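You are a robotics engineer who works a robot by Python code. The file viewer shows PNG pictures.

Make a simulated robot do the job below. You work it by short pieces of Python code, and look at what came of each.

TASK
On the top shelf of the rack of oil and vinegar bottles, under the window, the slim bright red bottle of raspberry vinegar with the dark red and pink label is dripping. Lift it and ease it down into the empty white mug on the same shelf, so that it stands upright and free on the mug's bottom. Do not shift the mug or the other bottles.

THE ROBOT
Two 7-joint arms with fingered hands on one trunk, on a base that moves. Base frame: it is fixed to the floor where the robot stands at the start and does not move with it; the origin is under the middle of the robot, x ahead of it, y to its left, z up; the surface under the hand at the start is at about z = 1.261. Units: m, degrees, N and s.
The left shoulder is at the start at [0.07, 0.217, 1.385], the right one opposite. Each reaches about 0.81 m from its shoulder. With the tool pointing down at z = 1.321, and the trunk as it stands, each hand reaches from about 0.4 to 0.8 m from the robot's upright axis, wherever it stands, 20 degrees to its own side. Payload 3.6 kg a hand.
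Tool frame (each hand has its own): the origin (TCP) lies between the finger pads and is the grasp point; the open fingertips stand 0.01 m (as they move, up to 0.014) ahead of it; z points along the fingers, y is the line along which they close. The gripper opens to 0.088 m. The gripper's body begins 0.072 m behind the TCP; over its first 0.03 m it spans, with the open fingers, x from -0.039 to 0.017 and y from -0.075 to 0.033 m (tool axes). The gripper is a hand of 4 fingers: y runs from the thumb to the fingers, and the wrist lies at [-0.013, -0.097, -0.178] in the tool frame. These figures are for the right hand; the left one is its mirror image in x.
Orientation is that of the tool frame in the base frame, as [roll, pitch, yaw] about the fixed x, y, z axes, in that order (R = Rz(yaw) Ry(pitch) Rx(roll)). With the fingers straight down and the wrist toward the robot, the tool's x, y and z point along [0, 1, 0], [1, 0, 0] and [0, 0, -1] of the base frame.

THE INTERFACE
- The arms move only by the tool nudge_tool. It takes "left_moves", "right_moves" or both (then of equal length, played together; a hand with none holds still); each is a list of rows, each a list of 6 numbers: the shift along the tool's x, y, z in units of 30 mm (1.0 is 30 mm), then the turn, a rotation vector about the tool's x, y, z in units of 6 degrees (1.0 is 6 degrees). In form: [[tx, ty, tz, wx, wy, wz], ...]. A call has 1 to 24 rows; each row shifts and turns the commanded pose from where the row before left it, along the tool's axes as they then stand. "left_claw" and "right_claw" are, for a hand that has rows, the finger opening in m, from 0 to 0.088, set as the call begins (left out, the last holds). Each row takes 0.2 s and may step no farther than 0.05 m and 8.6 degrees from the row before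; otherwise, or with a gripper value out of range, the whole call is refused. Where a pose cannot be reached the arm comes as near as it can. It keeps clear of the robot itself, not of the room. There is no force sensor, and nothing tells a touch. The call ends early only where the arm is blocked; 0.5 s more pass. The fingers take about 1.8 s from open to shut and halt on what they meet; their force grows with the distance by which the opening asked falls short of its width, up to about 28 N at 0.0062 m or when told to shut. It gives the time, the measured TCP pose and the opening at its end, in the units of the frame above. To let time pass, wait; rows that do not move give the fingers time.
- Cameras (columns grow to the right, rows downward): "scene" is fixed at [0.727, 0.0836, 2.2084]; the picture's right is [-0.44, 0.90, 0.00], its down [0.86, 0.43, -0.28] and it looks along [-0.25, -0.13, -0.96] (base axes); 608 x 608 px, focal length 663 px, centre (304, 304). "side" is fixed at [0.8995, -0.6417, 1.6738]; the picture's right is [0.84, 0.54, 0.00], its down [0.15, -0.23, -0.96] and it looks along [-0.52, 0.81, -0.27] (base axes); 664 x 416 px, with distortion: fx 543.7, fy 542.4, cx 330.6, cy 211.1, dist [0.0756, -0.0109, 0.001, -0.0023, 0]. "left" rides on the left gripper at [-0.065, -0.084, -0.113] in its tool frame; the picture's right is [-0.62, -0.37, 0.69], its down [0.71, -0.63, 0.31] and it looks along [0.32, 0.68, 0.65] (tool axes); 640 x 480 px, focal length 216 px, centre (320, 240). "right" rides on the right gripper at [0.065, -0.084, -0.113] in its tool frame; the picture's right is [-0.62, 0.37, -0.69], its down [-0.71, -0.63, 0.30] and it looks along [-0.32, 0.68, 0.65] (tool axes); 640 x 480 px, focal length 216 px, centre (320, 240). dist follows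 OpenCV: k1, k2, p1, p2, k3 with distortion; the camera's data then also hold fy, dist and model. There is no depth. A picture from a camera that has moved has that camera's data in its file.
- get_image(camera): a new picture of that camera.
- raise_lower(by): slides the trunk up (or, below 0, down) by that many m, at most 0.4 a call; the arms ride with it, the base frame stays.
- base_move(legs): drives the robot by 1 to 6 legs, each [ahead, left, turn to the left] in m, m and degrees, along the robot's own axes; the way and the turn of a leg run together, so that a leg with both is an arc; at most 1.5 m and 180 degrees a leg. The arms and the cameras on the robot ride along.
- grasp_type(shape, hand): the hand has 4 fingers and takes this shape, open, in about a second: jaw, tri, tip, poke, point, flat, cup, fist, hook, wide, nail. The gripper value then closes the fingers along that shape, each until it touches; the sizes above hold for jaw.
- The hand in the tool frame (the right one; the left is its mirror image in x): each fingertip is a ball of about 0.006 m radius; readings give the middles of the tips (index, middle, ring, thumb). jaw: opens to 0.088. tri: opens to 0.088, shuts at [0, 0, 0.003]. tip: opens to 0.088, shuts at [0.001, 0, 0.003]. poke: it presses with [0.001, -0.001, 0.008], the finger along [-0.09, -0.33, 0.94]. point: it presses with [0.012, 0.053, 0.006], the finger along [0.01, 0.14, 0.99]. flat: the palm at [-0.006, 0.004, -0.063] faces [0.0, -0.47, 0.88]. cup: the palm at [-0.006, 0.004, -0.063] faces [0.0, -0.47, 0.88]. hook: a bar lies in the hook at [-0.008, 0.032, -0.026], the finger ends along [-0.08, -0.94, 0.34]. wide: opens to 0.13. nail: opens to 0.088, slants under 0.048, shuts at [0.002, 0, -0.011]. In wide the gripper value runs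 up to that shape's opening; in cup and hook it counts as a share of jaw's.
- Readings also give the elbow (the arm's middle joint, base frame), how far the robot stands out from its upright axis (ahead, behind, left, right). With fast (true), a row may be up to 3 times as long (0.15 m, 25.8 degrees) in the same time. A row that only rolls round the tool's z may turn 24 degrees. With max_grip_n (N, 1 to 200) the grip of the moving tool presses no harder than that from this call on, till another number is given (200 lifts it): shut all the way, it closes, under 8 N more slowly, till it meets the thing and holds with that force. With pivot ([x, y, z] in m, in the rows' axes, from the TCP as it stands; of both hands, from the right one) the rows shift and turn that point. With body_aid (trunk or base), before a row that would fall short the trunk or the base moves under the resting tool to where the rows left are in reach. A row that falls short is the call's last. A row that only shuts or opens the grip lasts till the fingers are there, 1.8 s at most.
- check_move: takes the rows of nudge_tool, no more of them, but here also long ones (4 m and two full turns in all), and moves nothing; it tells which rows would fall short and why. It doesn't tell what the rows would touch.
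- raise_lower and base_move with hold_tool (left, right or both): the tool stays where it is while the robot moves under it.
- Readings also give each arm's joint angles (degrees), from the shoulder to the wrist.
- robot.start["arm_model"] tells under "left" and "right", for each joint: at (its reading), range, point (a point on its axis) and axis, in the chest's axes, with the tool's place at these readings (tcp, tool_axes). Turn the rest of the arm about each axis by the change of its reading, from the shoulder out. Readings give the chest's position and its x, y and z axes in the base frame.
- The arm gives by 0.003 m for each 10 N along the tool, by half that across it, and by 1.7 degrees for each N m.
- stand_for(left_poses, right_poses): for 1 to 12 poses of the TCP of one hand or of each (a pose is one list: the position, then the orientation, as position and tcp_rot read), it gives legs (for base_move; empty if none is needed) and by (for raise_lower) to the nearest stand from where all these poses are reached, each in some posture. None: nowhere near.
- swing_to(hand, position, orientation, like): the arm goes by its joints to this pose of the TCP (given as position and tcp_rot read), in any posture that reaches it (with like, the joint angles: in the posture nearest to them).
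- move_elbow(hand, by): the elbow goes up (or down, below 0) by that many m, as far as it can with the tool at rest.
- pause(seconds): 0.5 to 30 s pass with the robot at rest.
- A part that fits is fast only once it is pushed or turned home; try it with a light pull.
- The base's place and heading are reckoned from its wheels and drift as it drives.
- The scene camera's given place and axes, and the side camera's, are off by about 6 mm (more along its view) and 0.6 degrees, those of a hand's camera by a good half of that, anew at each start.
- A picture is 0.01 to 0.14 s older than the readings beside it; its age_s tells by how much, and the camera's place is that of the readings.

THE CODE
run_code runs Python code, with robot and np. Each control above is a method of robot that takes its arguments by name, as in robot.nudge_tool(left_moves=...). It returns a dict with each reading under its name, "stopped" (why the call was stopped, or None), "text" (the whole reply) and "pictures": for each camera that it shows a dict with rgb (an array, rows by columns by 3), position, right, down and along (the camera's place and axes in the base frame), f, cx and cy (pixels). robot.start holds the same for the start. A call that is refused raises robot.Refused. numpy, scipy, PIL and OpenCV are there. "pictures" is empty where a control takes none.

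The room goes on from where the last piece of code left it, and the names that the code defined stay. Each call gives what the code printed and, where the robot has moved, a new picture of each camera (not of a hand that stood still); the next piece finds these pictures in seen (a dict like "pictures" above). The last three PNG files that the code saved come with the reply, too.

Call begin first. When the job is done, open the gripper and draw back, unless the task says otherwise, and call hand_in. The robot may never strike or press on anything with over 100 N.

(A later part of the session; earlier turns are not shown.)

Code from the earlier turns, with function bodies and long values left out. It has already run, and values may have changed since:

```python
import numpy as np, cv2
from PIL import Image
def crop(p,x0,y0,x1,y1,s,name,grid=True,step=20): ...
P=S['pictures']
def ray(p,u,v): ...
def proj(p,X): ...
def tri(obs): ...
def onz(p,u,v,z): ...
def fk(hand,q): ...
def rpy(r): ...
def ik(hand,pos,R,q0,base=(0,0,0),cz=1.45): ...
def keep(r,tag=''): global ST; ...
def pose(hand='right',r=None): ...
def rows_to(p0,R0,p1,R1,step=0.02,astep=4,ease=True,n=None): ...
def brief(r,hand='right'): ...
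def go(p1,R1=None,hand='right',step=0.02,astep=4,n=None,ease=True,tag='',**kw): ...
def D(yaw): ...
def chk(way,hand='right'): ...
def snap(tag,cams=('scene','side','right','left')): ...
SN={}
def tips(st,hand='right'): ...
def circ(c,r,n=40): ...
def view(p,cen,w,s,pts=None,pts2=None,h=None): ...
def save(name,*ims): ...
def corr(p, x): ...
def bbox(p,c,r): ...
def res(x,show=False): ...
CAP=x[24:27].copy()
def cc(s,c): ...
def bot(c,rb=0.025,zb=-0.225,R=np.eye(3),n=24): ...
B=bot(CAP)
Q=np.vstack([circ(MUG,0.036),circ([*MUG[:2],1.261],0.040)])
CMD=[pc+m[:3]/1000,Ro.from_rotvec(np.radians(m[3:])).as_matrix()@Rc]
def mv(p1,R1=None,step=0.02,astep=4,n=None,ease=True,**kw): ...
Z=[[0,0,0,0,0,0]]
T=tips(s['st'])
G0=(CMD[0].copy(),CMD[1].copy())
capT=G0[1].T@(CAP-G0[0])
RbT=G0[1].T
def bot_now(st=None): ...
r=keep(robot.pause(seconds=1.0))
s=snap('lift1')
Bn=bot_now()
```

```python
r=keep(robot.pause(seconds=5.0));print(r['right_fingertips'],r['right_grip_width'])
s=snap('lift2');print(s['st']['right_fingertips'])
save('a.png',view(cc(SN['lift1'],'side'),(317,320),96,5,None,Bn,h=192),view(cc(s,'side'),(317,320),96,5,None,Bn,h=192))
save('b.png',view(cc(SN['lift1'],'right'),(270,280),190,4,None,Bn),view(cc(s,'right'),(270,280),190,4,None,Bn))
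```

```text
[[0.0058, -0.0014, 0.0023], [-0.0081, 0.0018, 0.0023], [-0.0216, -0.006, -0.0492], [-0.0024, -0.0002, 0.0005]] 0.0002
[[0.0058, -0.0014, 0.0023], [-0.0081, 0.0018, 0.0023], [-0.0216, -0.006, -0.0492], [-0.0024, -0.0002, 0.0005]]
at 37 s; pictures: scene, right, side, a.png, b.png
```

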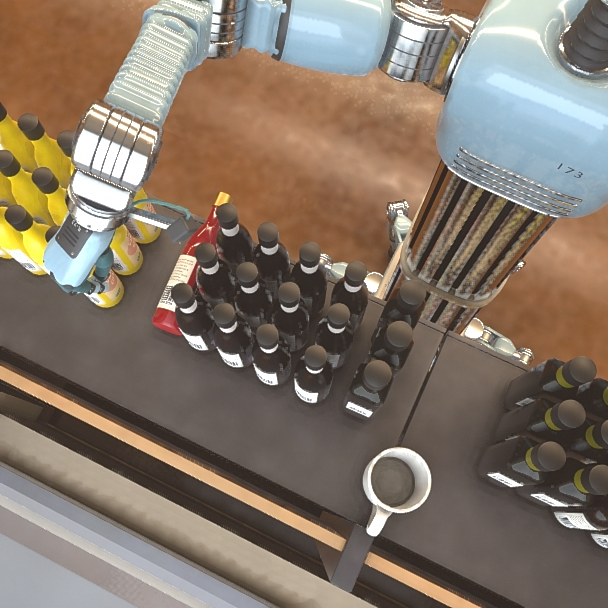

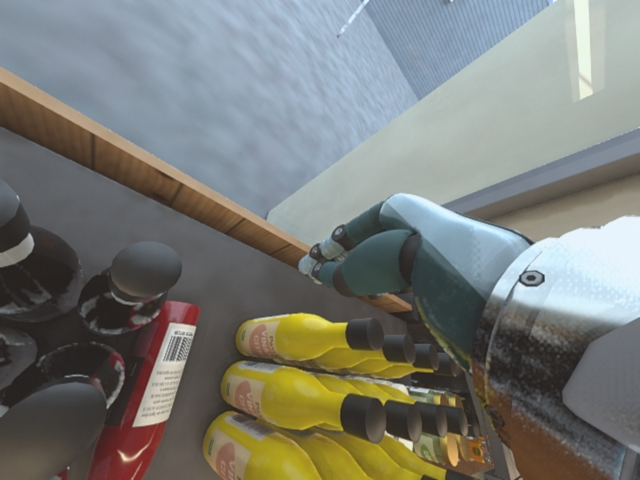

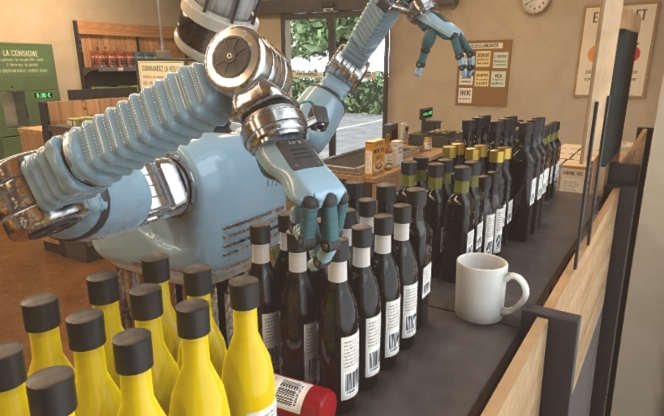

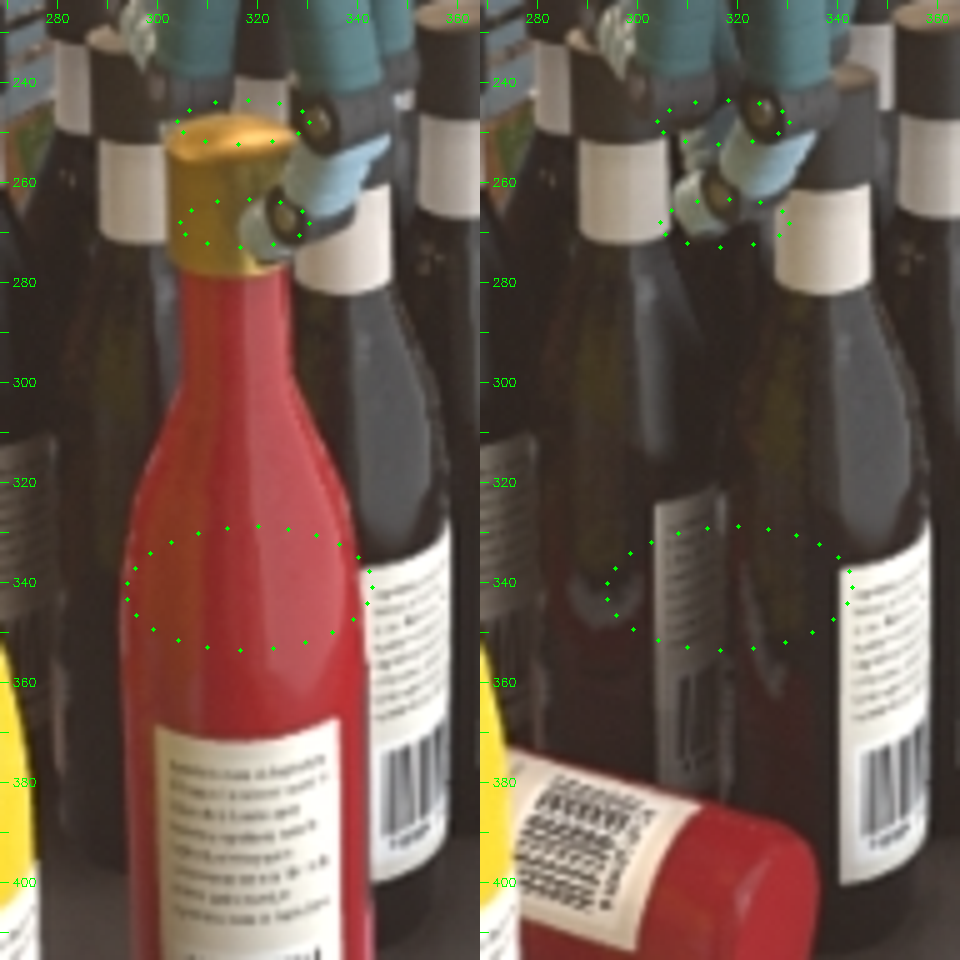

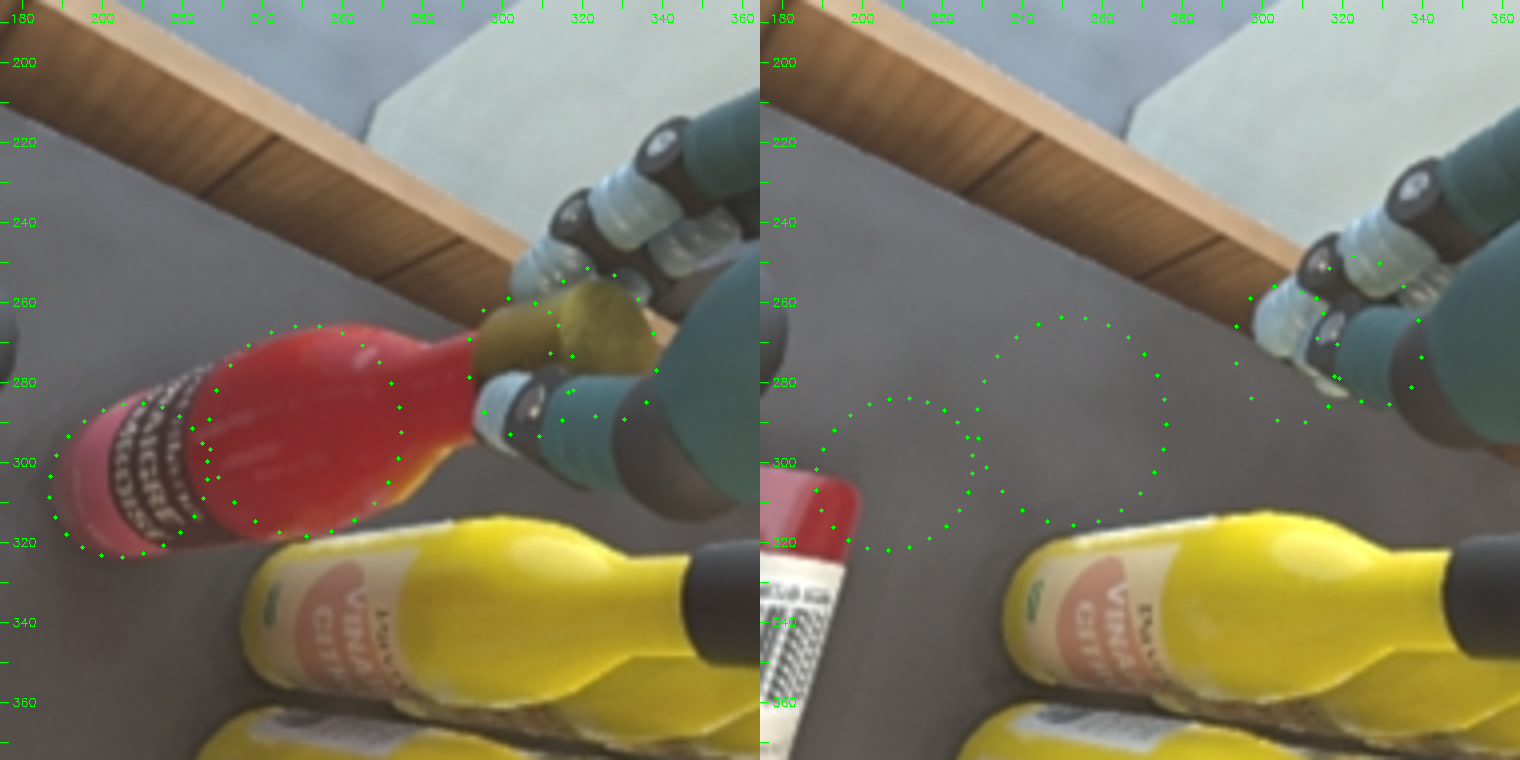

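```python
import time
r=mv((0.60,-0.22,1.56),D(70),right_claw=0.06,max_grip_n=200)
r=mv((0.50,-0.28,1.58),D(70))
s=snap('fall')
a=np.asarray(P['scene']['rgb']).astype(int);b=np.asarray(s['scene']['rgb']).astype(int)
d=np.clip(np.abs(a-b)*3,0,255).astype(np.uint8)
a2=np.asarray(P['side']['rgb']).astype(int);b2=np.asarray(s['side']['rgb']).astype(int)
d2=np.clip(np.abs(a2-b2)*3,0,255).astype(np.uint8)
Image.fromarray(np.hstack([d[100:516,:],d2])).save('a.png')
save('b.png',view(s['scene'],(195,265),170,6))
```

```text
t 38.7 stopped None [0.6003, -0.2193, 1.5588] [180.0, -0.1, 69.9] grip 0.06 q [125.1, 57.9, -87.3, 75.5, -102.1, 95.9, -146.8] chest [0.0437, 0.1672, 1.4433]
   err mm [ 0.3  0.7 -1.2]
t 40.8 stopped None [0.5007, -0.2791, 1.5819] [180.0, -0.1, 70.0] grip 0.06 q [131.0, 73.1, -82.2, 86.8, -101.1, 105.8, -152.7] chest [0.0438, 0.167, 1.4433]
   err mm [0.7 0.9 1.9]
at 41 s; pictures: scene, right, side, a.png, b.png
```

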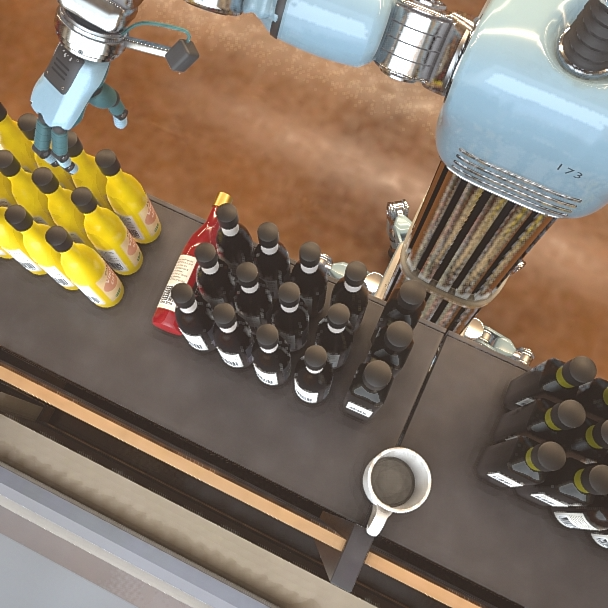

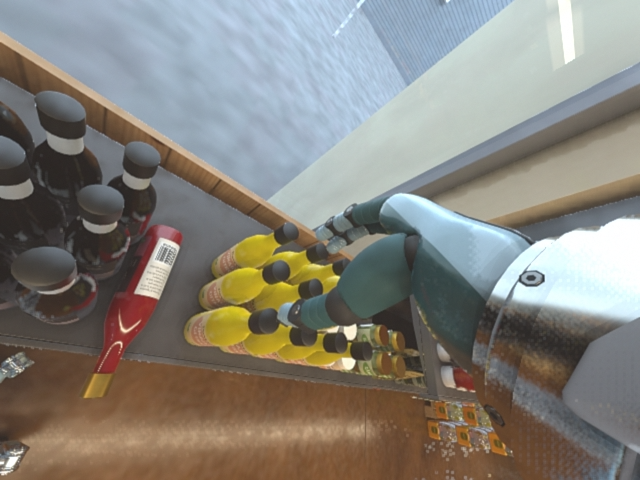

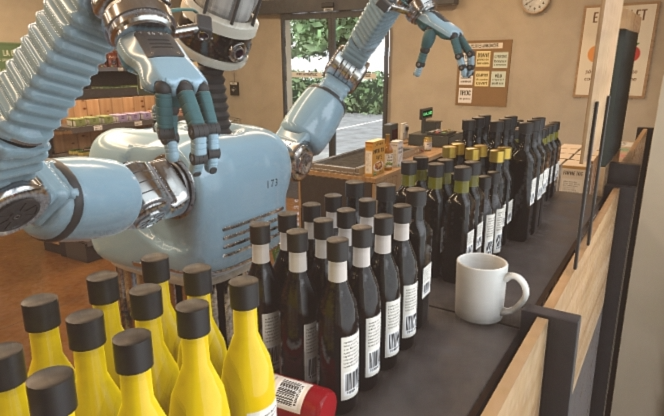

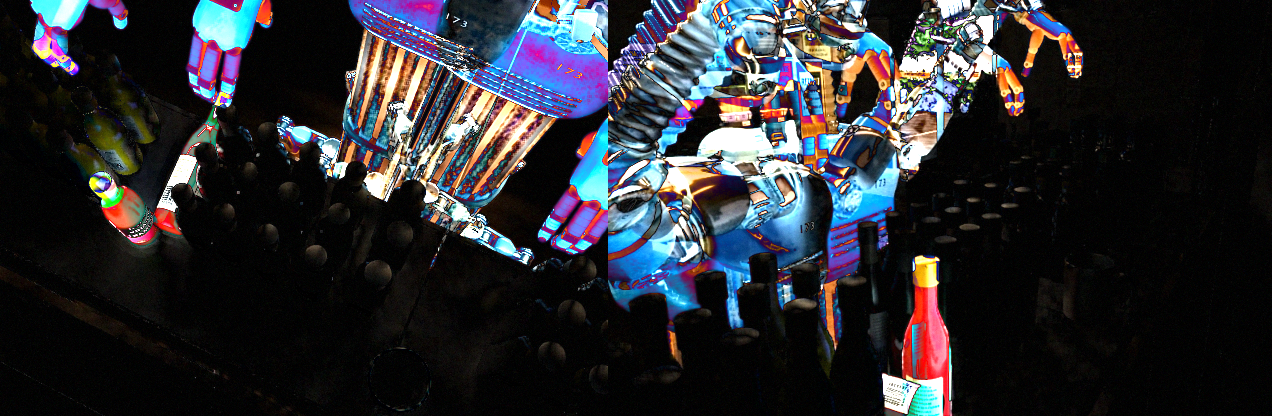

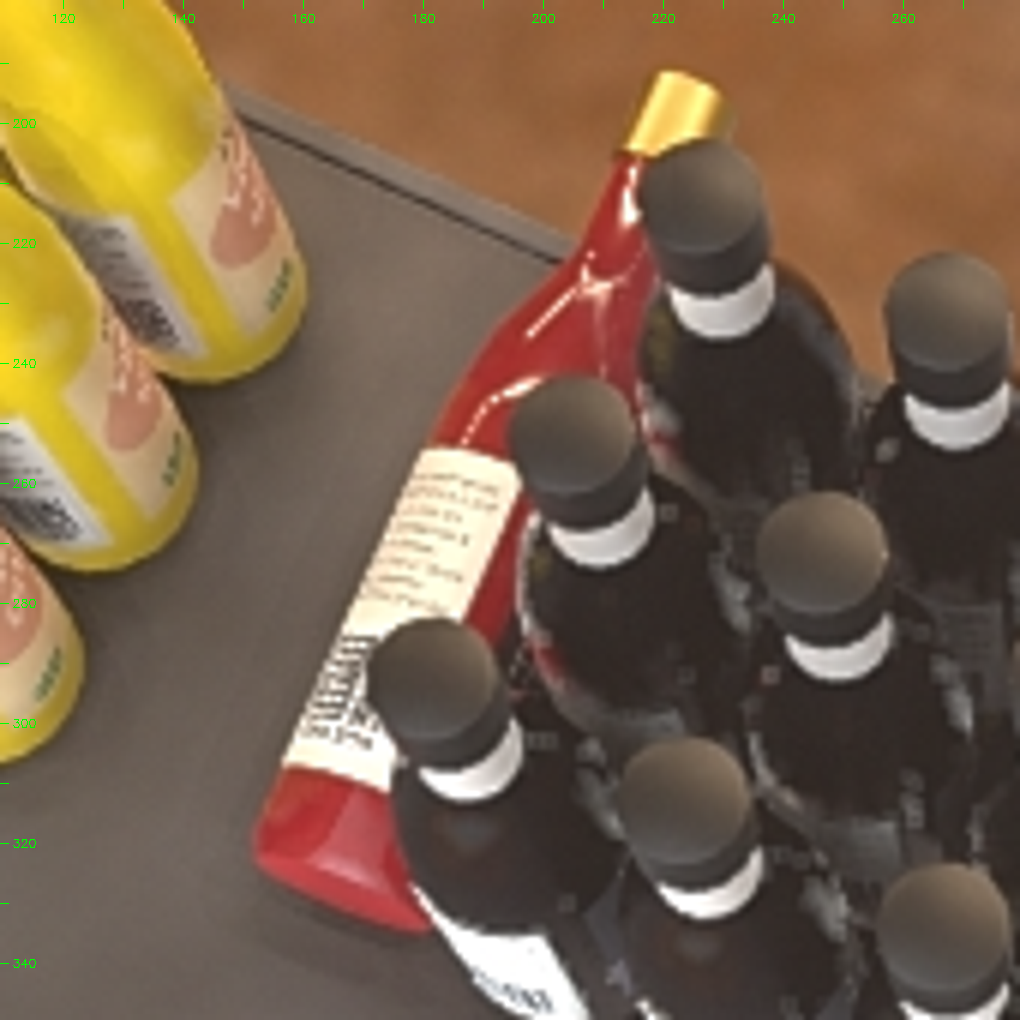

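```python
s=SN['fall']
save('a.png',view(s['right'],(140,310),200,5))
print('cap end',tri([(cc(s,'scene'),226,194),(cc(s,'right'),94,396)]))
print('cap end z',onz(cc(s,'scene'),226,194,1.287))
print('base',tri([(cc(s,'scene'),167,326),(cc(s,'side'),328,404)]),onz(cc(s,'scene'),167,326,1.287))
print('front edge',onz(cc(s,'scene'),170,201,1.262),onz(cc(s,'scene'),170,206,1.262))
for nm,(u,v),z in [('y front',(106,158),1.485),('y mid',(81,197),1.485),('y back',(57,236),1.485),('k front',(226,212),1.477),('k mid',(205,252),1.477),('k back',(181,293),1.477),
   ('sq1',(378,375),1.488),('sq2',(399,333),1.488),('sq3',(413,292),1.488),('k4',(316,355),1.477),('k4f',(356,270),1.477),('ol1',(548,455),1.505),('ol2',(570,413),1.505),('ol3',(578,370),1.505)]:
    print(nm,onz(cc(s,'scene'),u,v,z))
print('ol1',tri([(cc(s,'scene'),548,455),(cc(s,'side'),461.5,166),(cc(SN['mug_lo'],'left'),430,211)]))
```

```text
cap end (array([ 0.3799, -0.2217,  1.2807]), [0.0012, 0.0012])
cap end z [ 0.3814 -0.2189  1.287 ]
base (array([ 0.6049, -0.1928,  1.2964]), [0.0001, 0.0001]) [ 0.6037 -0.1957  1.287 ]
front edge [ 0.422  -0.3002  1.262 ] [ 0.4294 -0.2959  1.262 ]
y front [ 0.4787 -0.3085  1.485 ]
y mid [ 0.5371 -0.3081  1.485 ]
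y back [ 0.593  -0.3067  1.485 ]
k front [ 0.4735 -0.1446  1.477 ]
k mid [ 0.5302 -0.1424  1.477 ]
k back [ 0.5875 -0.1427  1.477 ]
sq1 [0.575  0.1035 1.488 ]
sq2 [0.5208 0.1047 1.488 ]
sq3 [0.4693 0.0991 1.488 ]
k4 [0.5833 0.031  1.477 ]
k4f [0.4705 0.0281 1.477 ]
ol1 [0.5761 0.2981 1.505 ]
ol2 [0.5244 0.3036 1.505 ]
ol3 [0.4766 0.2953 1.505 ]
ol1 (array([0.5697, 0.3095, 1.4817]), [0.0045, 0.0024, 0.0039])
at 41 s; pictures: a.png
```

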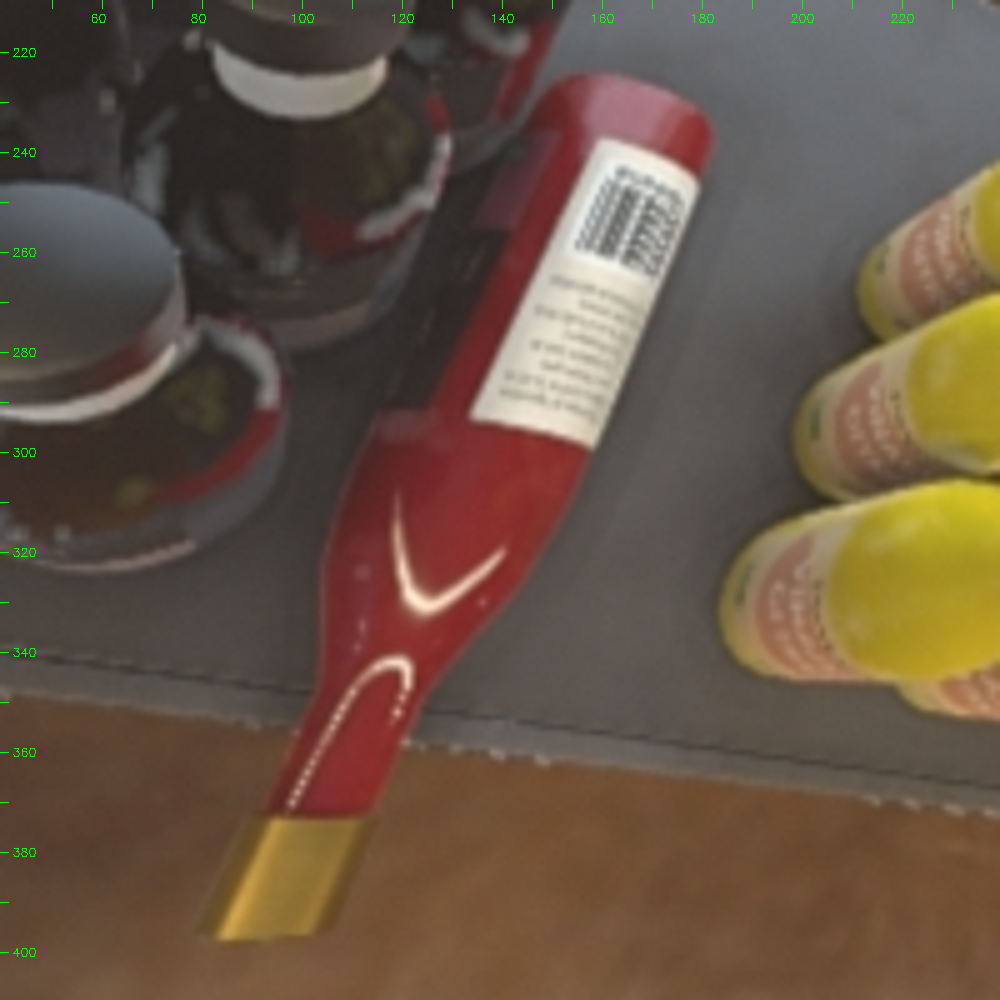

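```python
r=mv((0.58,-0.10,1.59),D(85))
r=mv((0.60,-0.08,1.57),D(105))
SH={}
def study(shape,vals):
    r=keep(robot.grasp_type(shape=shape,hand='right'));ims=[];ims2=[]
    for v in vals:
        if v is not None: r=keep(robot.nudge_tool(right_moves=Z*3,right_claw=v))
        s=snap('tmp',('side','right'));SH[(shape,v)]=s
        print(shape,v,s['st']['right_grip_width'],s['st']['right_fingertips'])
        p=cc(s,'side');c=proj(p,CMD[0]+CMD[1]@[0,0,-0.04])[0]
        g=np.array([[0,y,z] for y in np.arange(-0.06,0.061,0.02) for z in np.arange(-0.1,0.001,0.02)])
        ims.append(view(p,c,130,3,tips(s['st']),CMD[0]+g@CMD[1].T))
        ims2.append(view(s['right'],(370,260),195,2))
    return np.vstack([np.hstack(ims),np.hstack(ims2)])
Image.fromarray(study('hook',[None,0.06,0.03,0.0])).save('a.png')
Image.fromarray(study('jaw',[None,0.05,0.025,0.0])).save('b.png')
Image.fromarray(study('cup',[None,0.06,0.03,0.0])).save('c.png')
```

```text
t 44.1 stopped None [0.5816, -0.1005, 1.5913] [180.0, 0.1, 84.6] grip 0.06 q [126.3, 50.0, -82.8, 80.9, -94.3, 98.3, -145.4] chest [0.0439, 0.167, 1.4435]
   err mm [ 1.6 -0.5  1.3]
t 46.1 stopped None [0.6009, -0.0798, 1.5707] [-179.8, -0.1, 105.0] grip 0.06 q [120.4, 49.4, -79.4, 77.6, -87.0, 91.3, -163.8] chest [0.044, 0.167, 1.4435]
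   err mm [0.9 0.2 0.7]
hook None 0.0398 [[0.0068, 0.0303, -0.0131], [-0.0088, 0.0338, -0.0064], [-0.0237, 0.0272, -0.0118], [0.0394, 0.0416, -0.0355]]
hook 0.06 0.0272 [[0.0064, 0.0155, -0.0222], [-0.0079, 0.0167, -0.0164], [-0.0229, 0.0122, -0.0222], [0.0412, 0.0415, -0.0349]]
hook 0.03 0.0138 [[0.0059, 0.0056, -0.0339], [-0.0074, 0.0065, -0.0305], [-0.0231, 0.0038, -0.0337], [0.0393, 0.0403, -0.0349]]
hook 0.0 0.0 [[0.0064, 0.0027, -0.0503], [-0.0077, 0.0011, -0.0479], [-0.0224, -0.0003, -0.0506], [0.0336, 0.044, -0.0367]]
jaw None 0.0815 [[0.005, 0.046, 0.003], [-0.0086, 0.0462, 0.0041], [-0.0231, 0.0434, 0.0022], [0.0044, -0.0438, 0.0032]]
jaw 0.05 0.0497 [[0.0055, 0.0308, 0.0033], [-0.0088, 0.0317, 0.0029], [-0.0238, 0.0305, 0.0], [-0.001, -0.0316, 0.0017]]
jaw 0.025 0.0254 [[0.0051, 0.0178, 0.0024], [-0.0097, 0.0195, 0.0039], [-0.0232, 0.0191, 0.0007], [0.0002, -0.019, 0.0017]]
jaw 0.0 0.0 [[0.004, -0.0006, 0.0018], [-0.0098, 0.0009, 0.0021], [-0.0226, 0.0033, 0.0001], [-0.0021, 0.002, -0.0008]]
cup None 0.0536 [[0.0165, 0.0792, -0.0192], [-0.0084, 0.0892, -0.0171], [-0.0321, 0.0777, -0.0163], [0.0459, 0.0314, -0.028]]
cup 0.06 0.0454 [[0.0153, 0.0755, -0.0152], [-0.0085, 0.0849, -0.0113], [-0.0315, 0.077, -0.0145], [0.0448, 0.033, -0.0294]]
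cup 0.03 0.0253 [[0.0141, 0.0651, -0.0064], [-0.0083, 0.0719, -0.0023], [-0.0293, 0.0646, -0.0032], [0.0455, 0.0344, -0.0297]]
cup 0.0 0.0 [[0.0054, 0.0038, -0.006], [-0.0085, 0.0039, -0.0022], [-0.0298, 0.0683, -0.0078], [0.039, 0.039, -0.0307]]
at 68 s; pictures: scene, right, side, a.png, b.png, c.png
```

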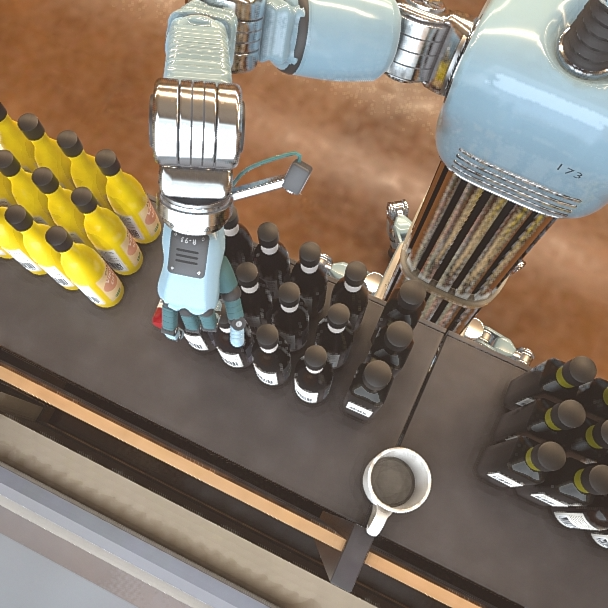

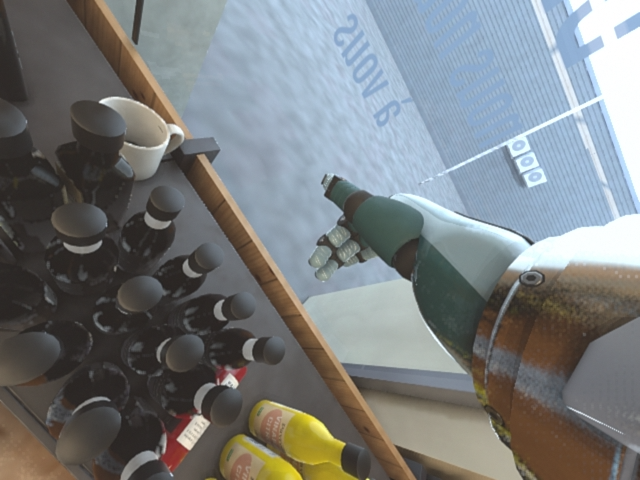

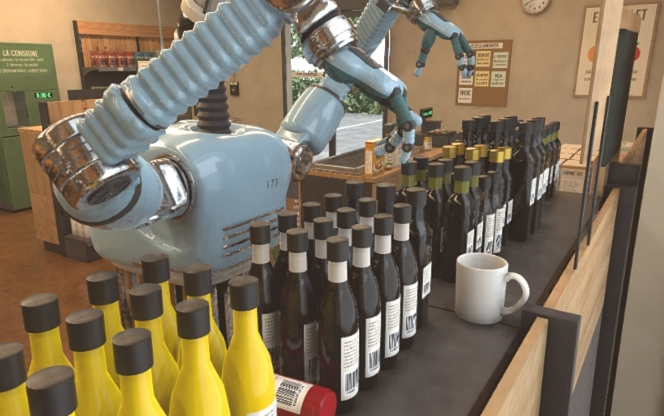

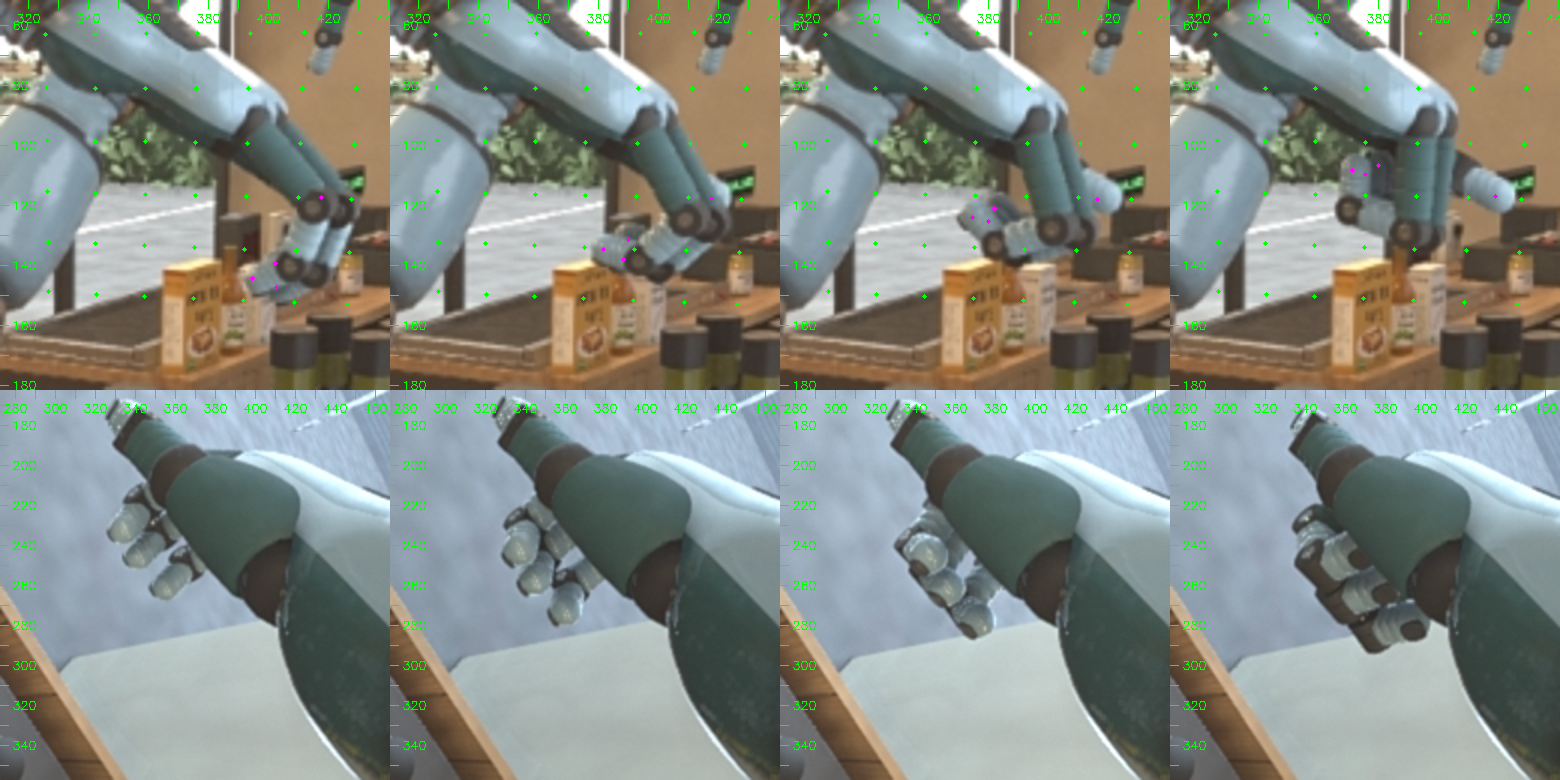

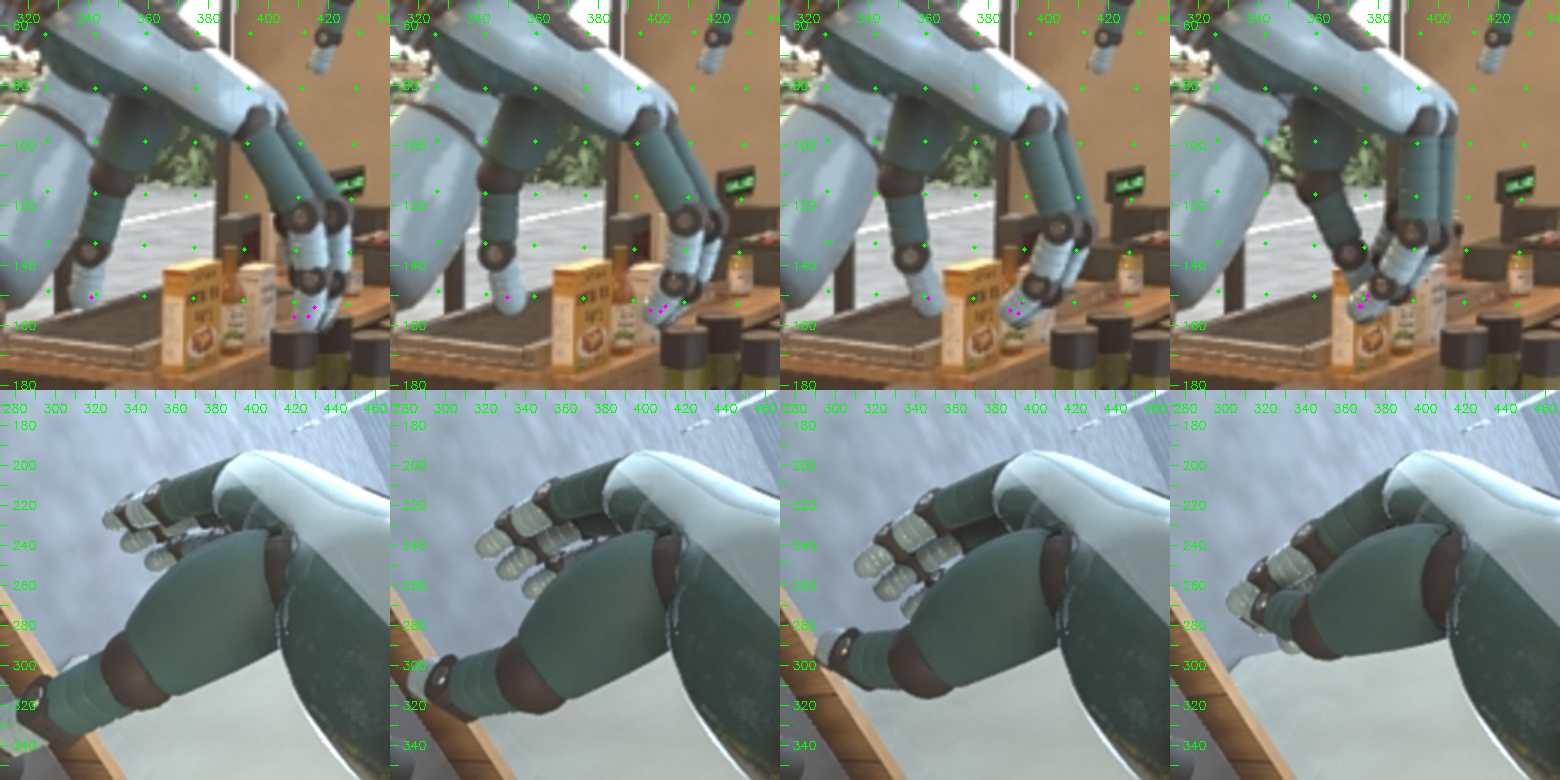

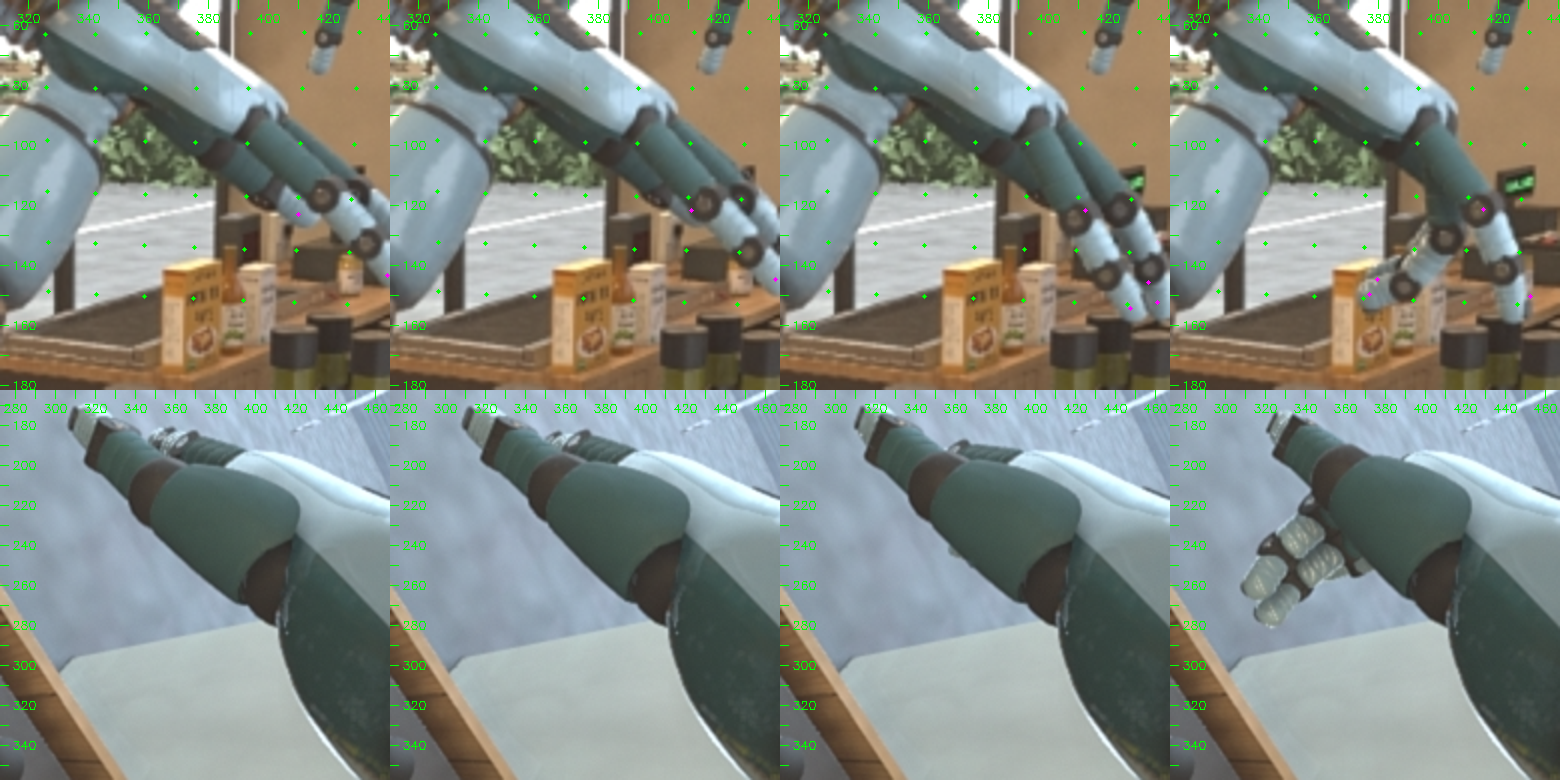

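```python
r=keep(robot.grasp_type(shape='jaw',hand='right'))
# profile from the upright bottle in the side view
s=SN['b_hi'];p=cc(s,'side');im=np.asarray(p['rgb']).astype(float)
red=(im[...,0]>1.45*im[...,1])&(im[...,0]>90)
for z in np.arange(1.46,1.33,-0.01):
    c=np.array([CAP[0],CAP[1],z]);u,v=proj(p,c)[0]
    row=red[int(round(v)),285:352];idx=np.where(row)[0]
    dist=(c-p['position'])@p['along']
    print(round(z-1.262,3),round(v),idx.min()+285,idx.max()+285,round((idx.max()-idx.min()+1)/2*dist/p['f'],4))
ZS=1.262
def boxpts(c,hx,hy,zs):
    return np.array([[c[0]+a*hx,c[1]+b*hy,z] for z in zs for a,b in [(-1,-1),(-1,0),(-1,1),(0,1),(1,1),(1,0),(1,-1),(0,-1)]])
Q=np.vstack([boxpts(c,0.023,0.023,[ZS,1.42]) for c in [(0.575,0.1035),(0.4693,0.0991)]]+[boxpts(c,0.025,0.025,[ZS,1.43]) for c in [(0.574,0.302),(0.474,0.299)]])
s=SN['fall']
save('a.png',view(cc(s,'scene'),(465,400),290,4,None,Q))
save('b.png',view(cc(SN['mug_lo'],'left'),(520,190),240,4,None,Q),view(cc(SN['l1'],'right'),(120,280),240,4,None,Q))
```

```text
Traceback (most recent call last):
  File "code22", line 10, in <module>
    print(round(z-1.262,3),round(v),idx.min()+285,idx.max()+285,round((idx.max()-idx.min()+1)/2*dist/p['f'],4))
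                                    ~~~~~~~^^
ValueError: zero-size array to reduction operation minimum which has no identity
at 71 s; pictures: scene, right, side
```

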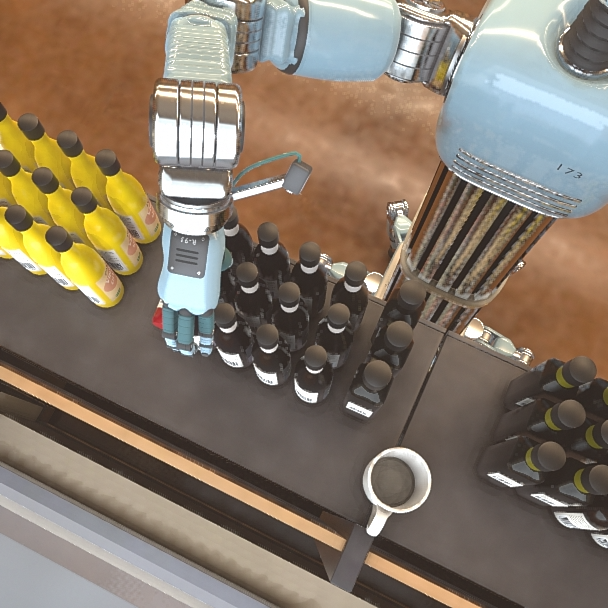

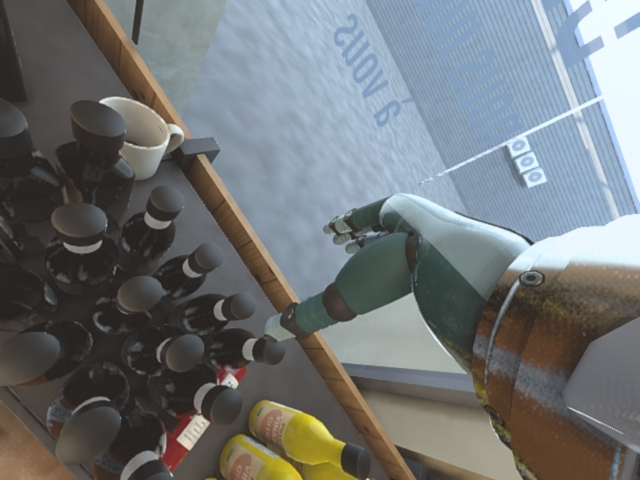

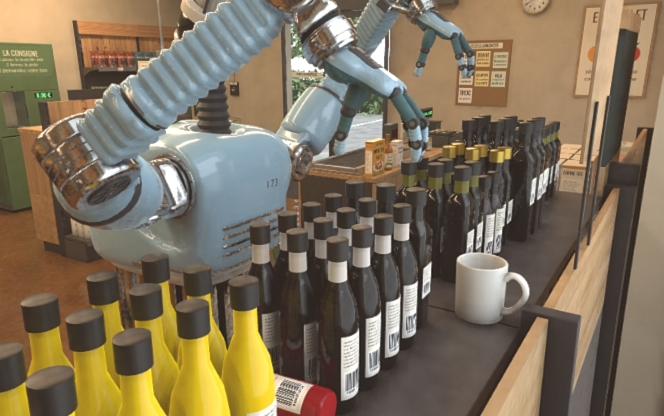

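```python
for z in np.arange(1.452,1.33,-0.01):
    c=np.array([CAP[0],CAP[1],z]);u,v=proj(p,c)[0]
    if v>415:break
    row=red[int(round(v)),285:352];idx=np.where(row)[0]
    if len(idx)==0:continue
    dist=(c-p['position'])@p['along']
    print(round(z-1.262,3),round(v),idx.min()+285,idx.max()+285,round((idx.max()-idx.min()+1)/2*dist/p['f'],4))
ZS=1.262
def boxpts(c,hx,hy,zs):
    return np.array([[c[0]+a*hx,c[1]+b*hy,z] for z in zs for a,b in [(-1,-1),(-1,0),(-1,1),(0,1),(1,1),(1,0),(1,-1),(0,-1)]])
Q=np.vstack([boxpts(c,0.023,0.023,[ZS,1.42]) for c in [(0.575,0.1035),(0.4693,0.0991)]]+[boxpts(c,0.025,0.025,[ZS,1.43]) for c in [(0.574,0.302),(0.474,0.299)]])
s=SN['fall']
save('a.png',view(cc(s,'scene'),(465,400),290,4,None,Q))
save('b.png',view(cc(SN['mug_lo'],'left'),(520,190),240,3,None,Q),view(cc(SN['l1'],'right'),(120,280),240,3,None,Q))
```

```text
0.19 291 307 328 0.011
0.18 301 307 329 0.0115
0.17 310 306 330 0.0126
0.16 319 302 334 0.0167
0.15 328 298 338 0.0208
0.14 337 296 340 0.023
0.13 346 295 341 0.0241
0.12 355 294 342 0.0253
0.11 363 295 342 0.0249
0.1 372 294 341 0.025
0.09 381 294 341 0.0251
0.08 389 295 341 0.0247
0.07 398 295 341 0.0248
at 71 s; pictures: a.png, b.png
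```

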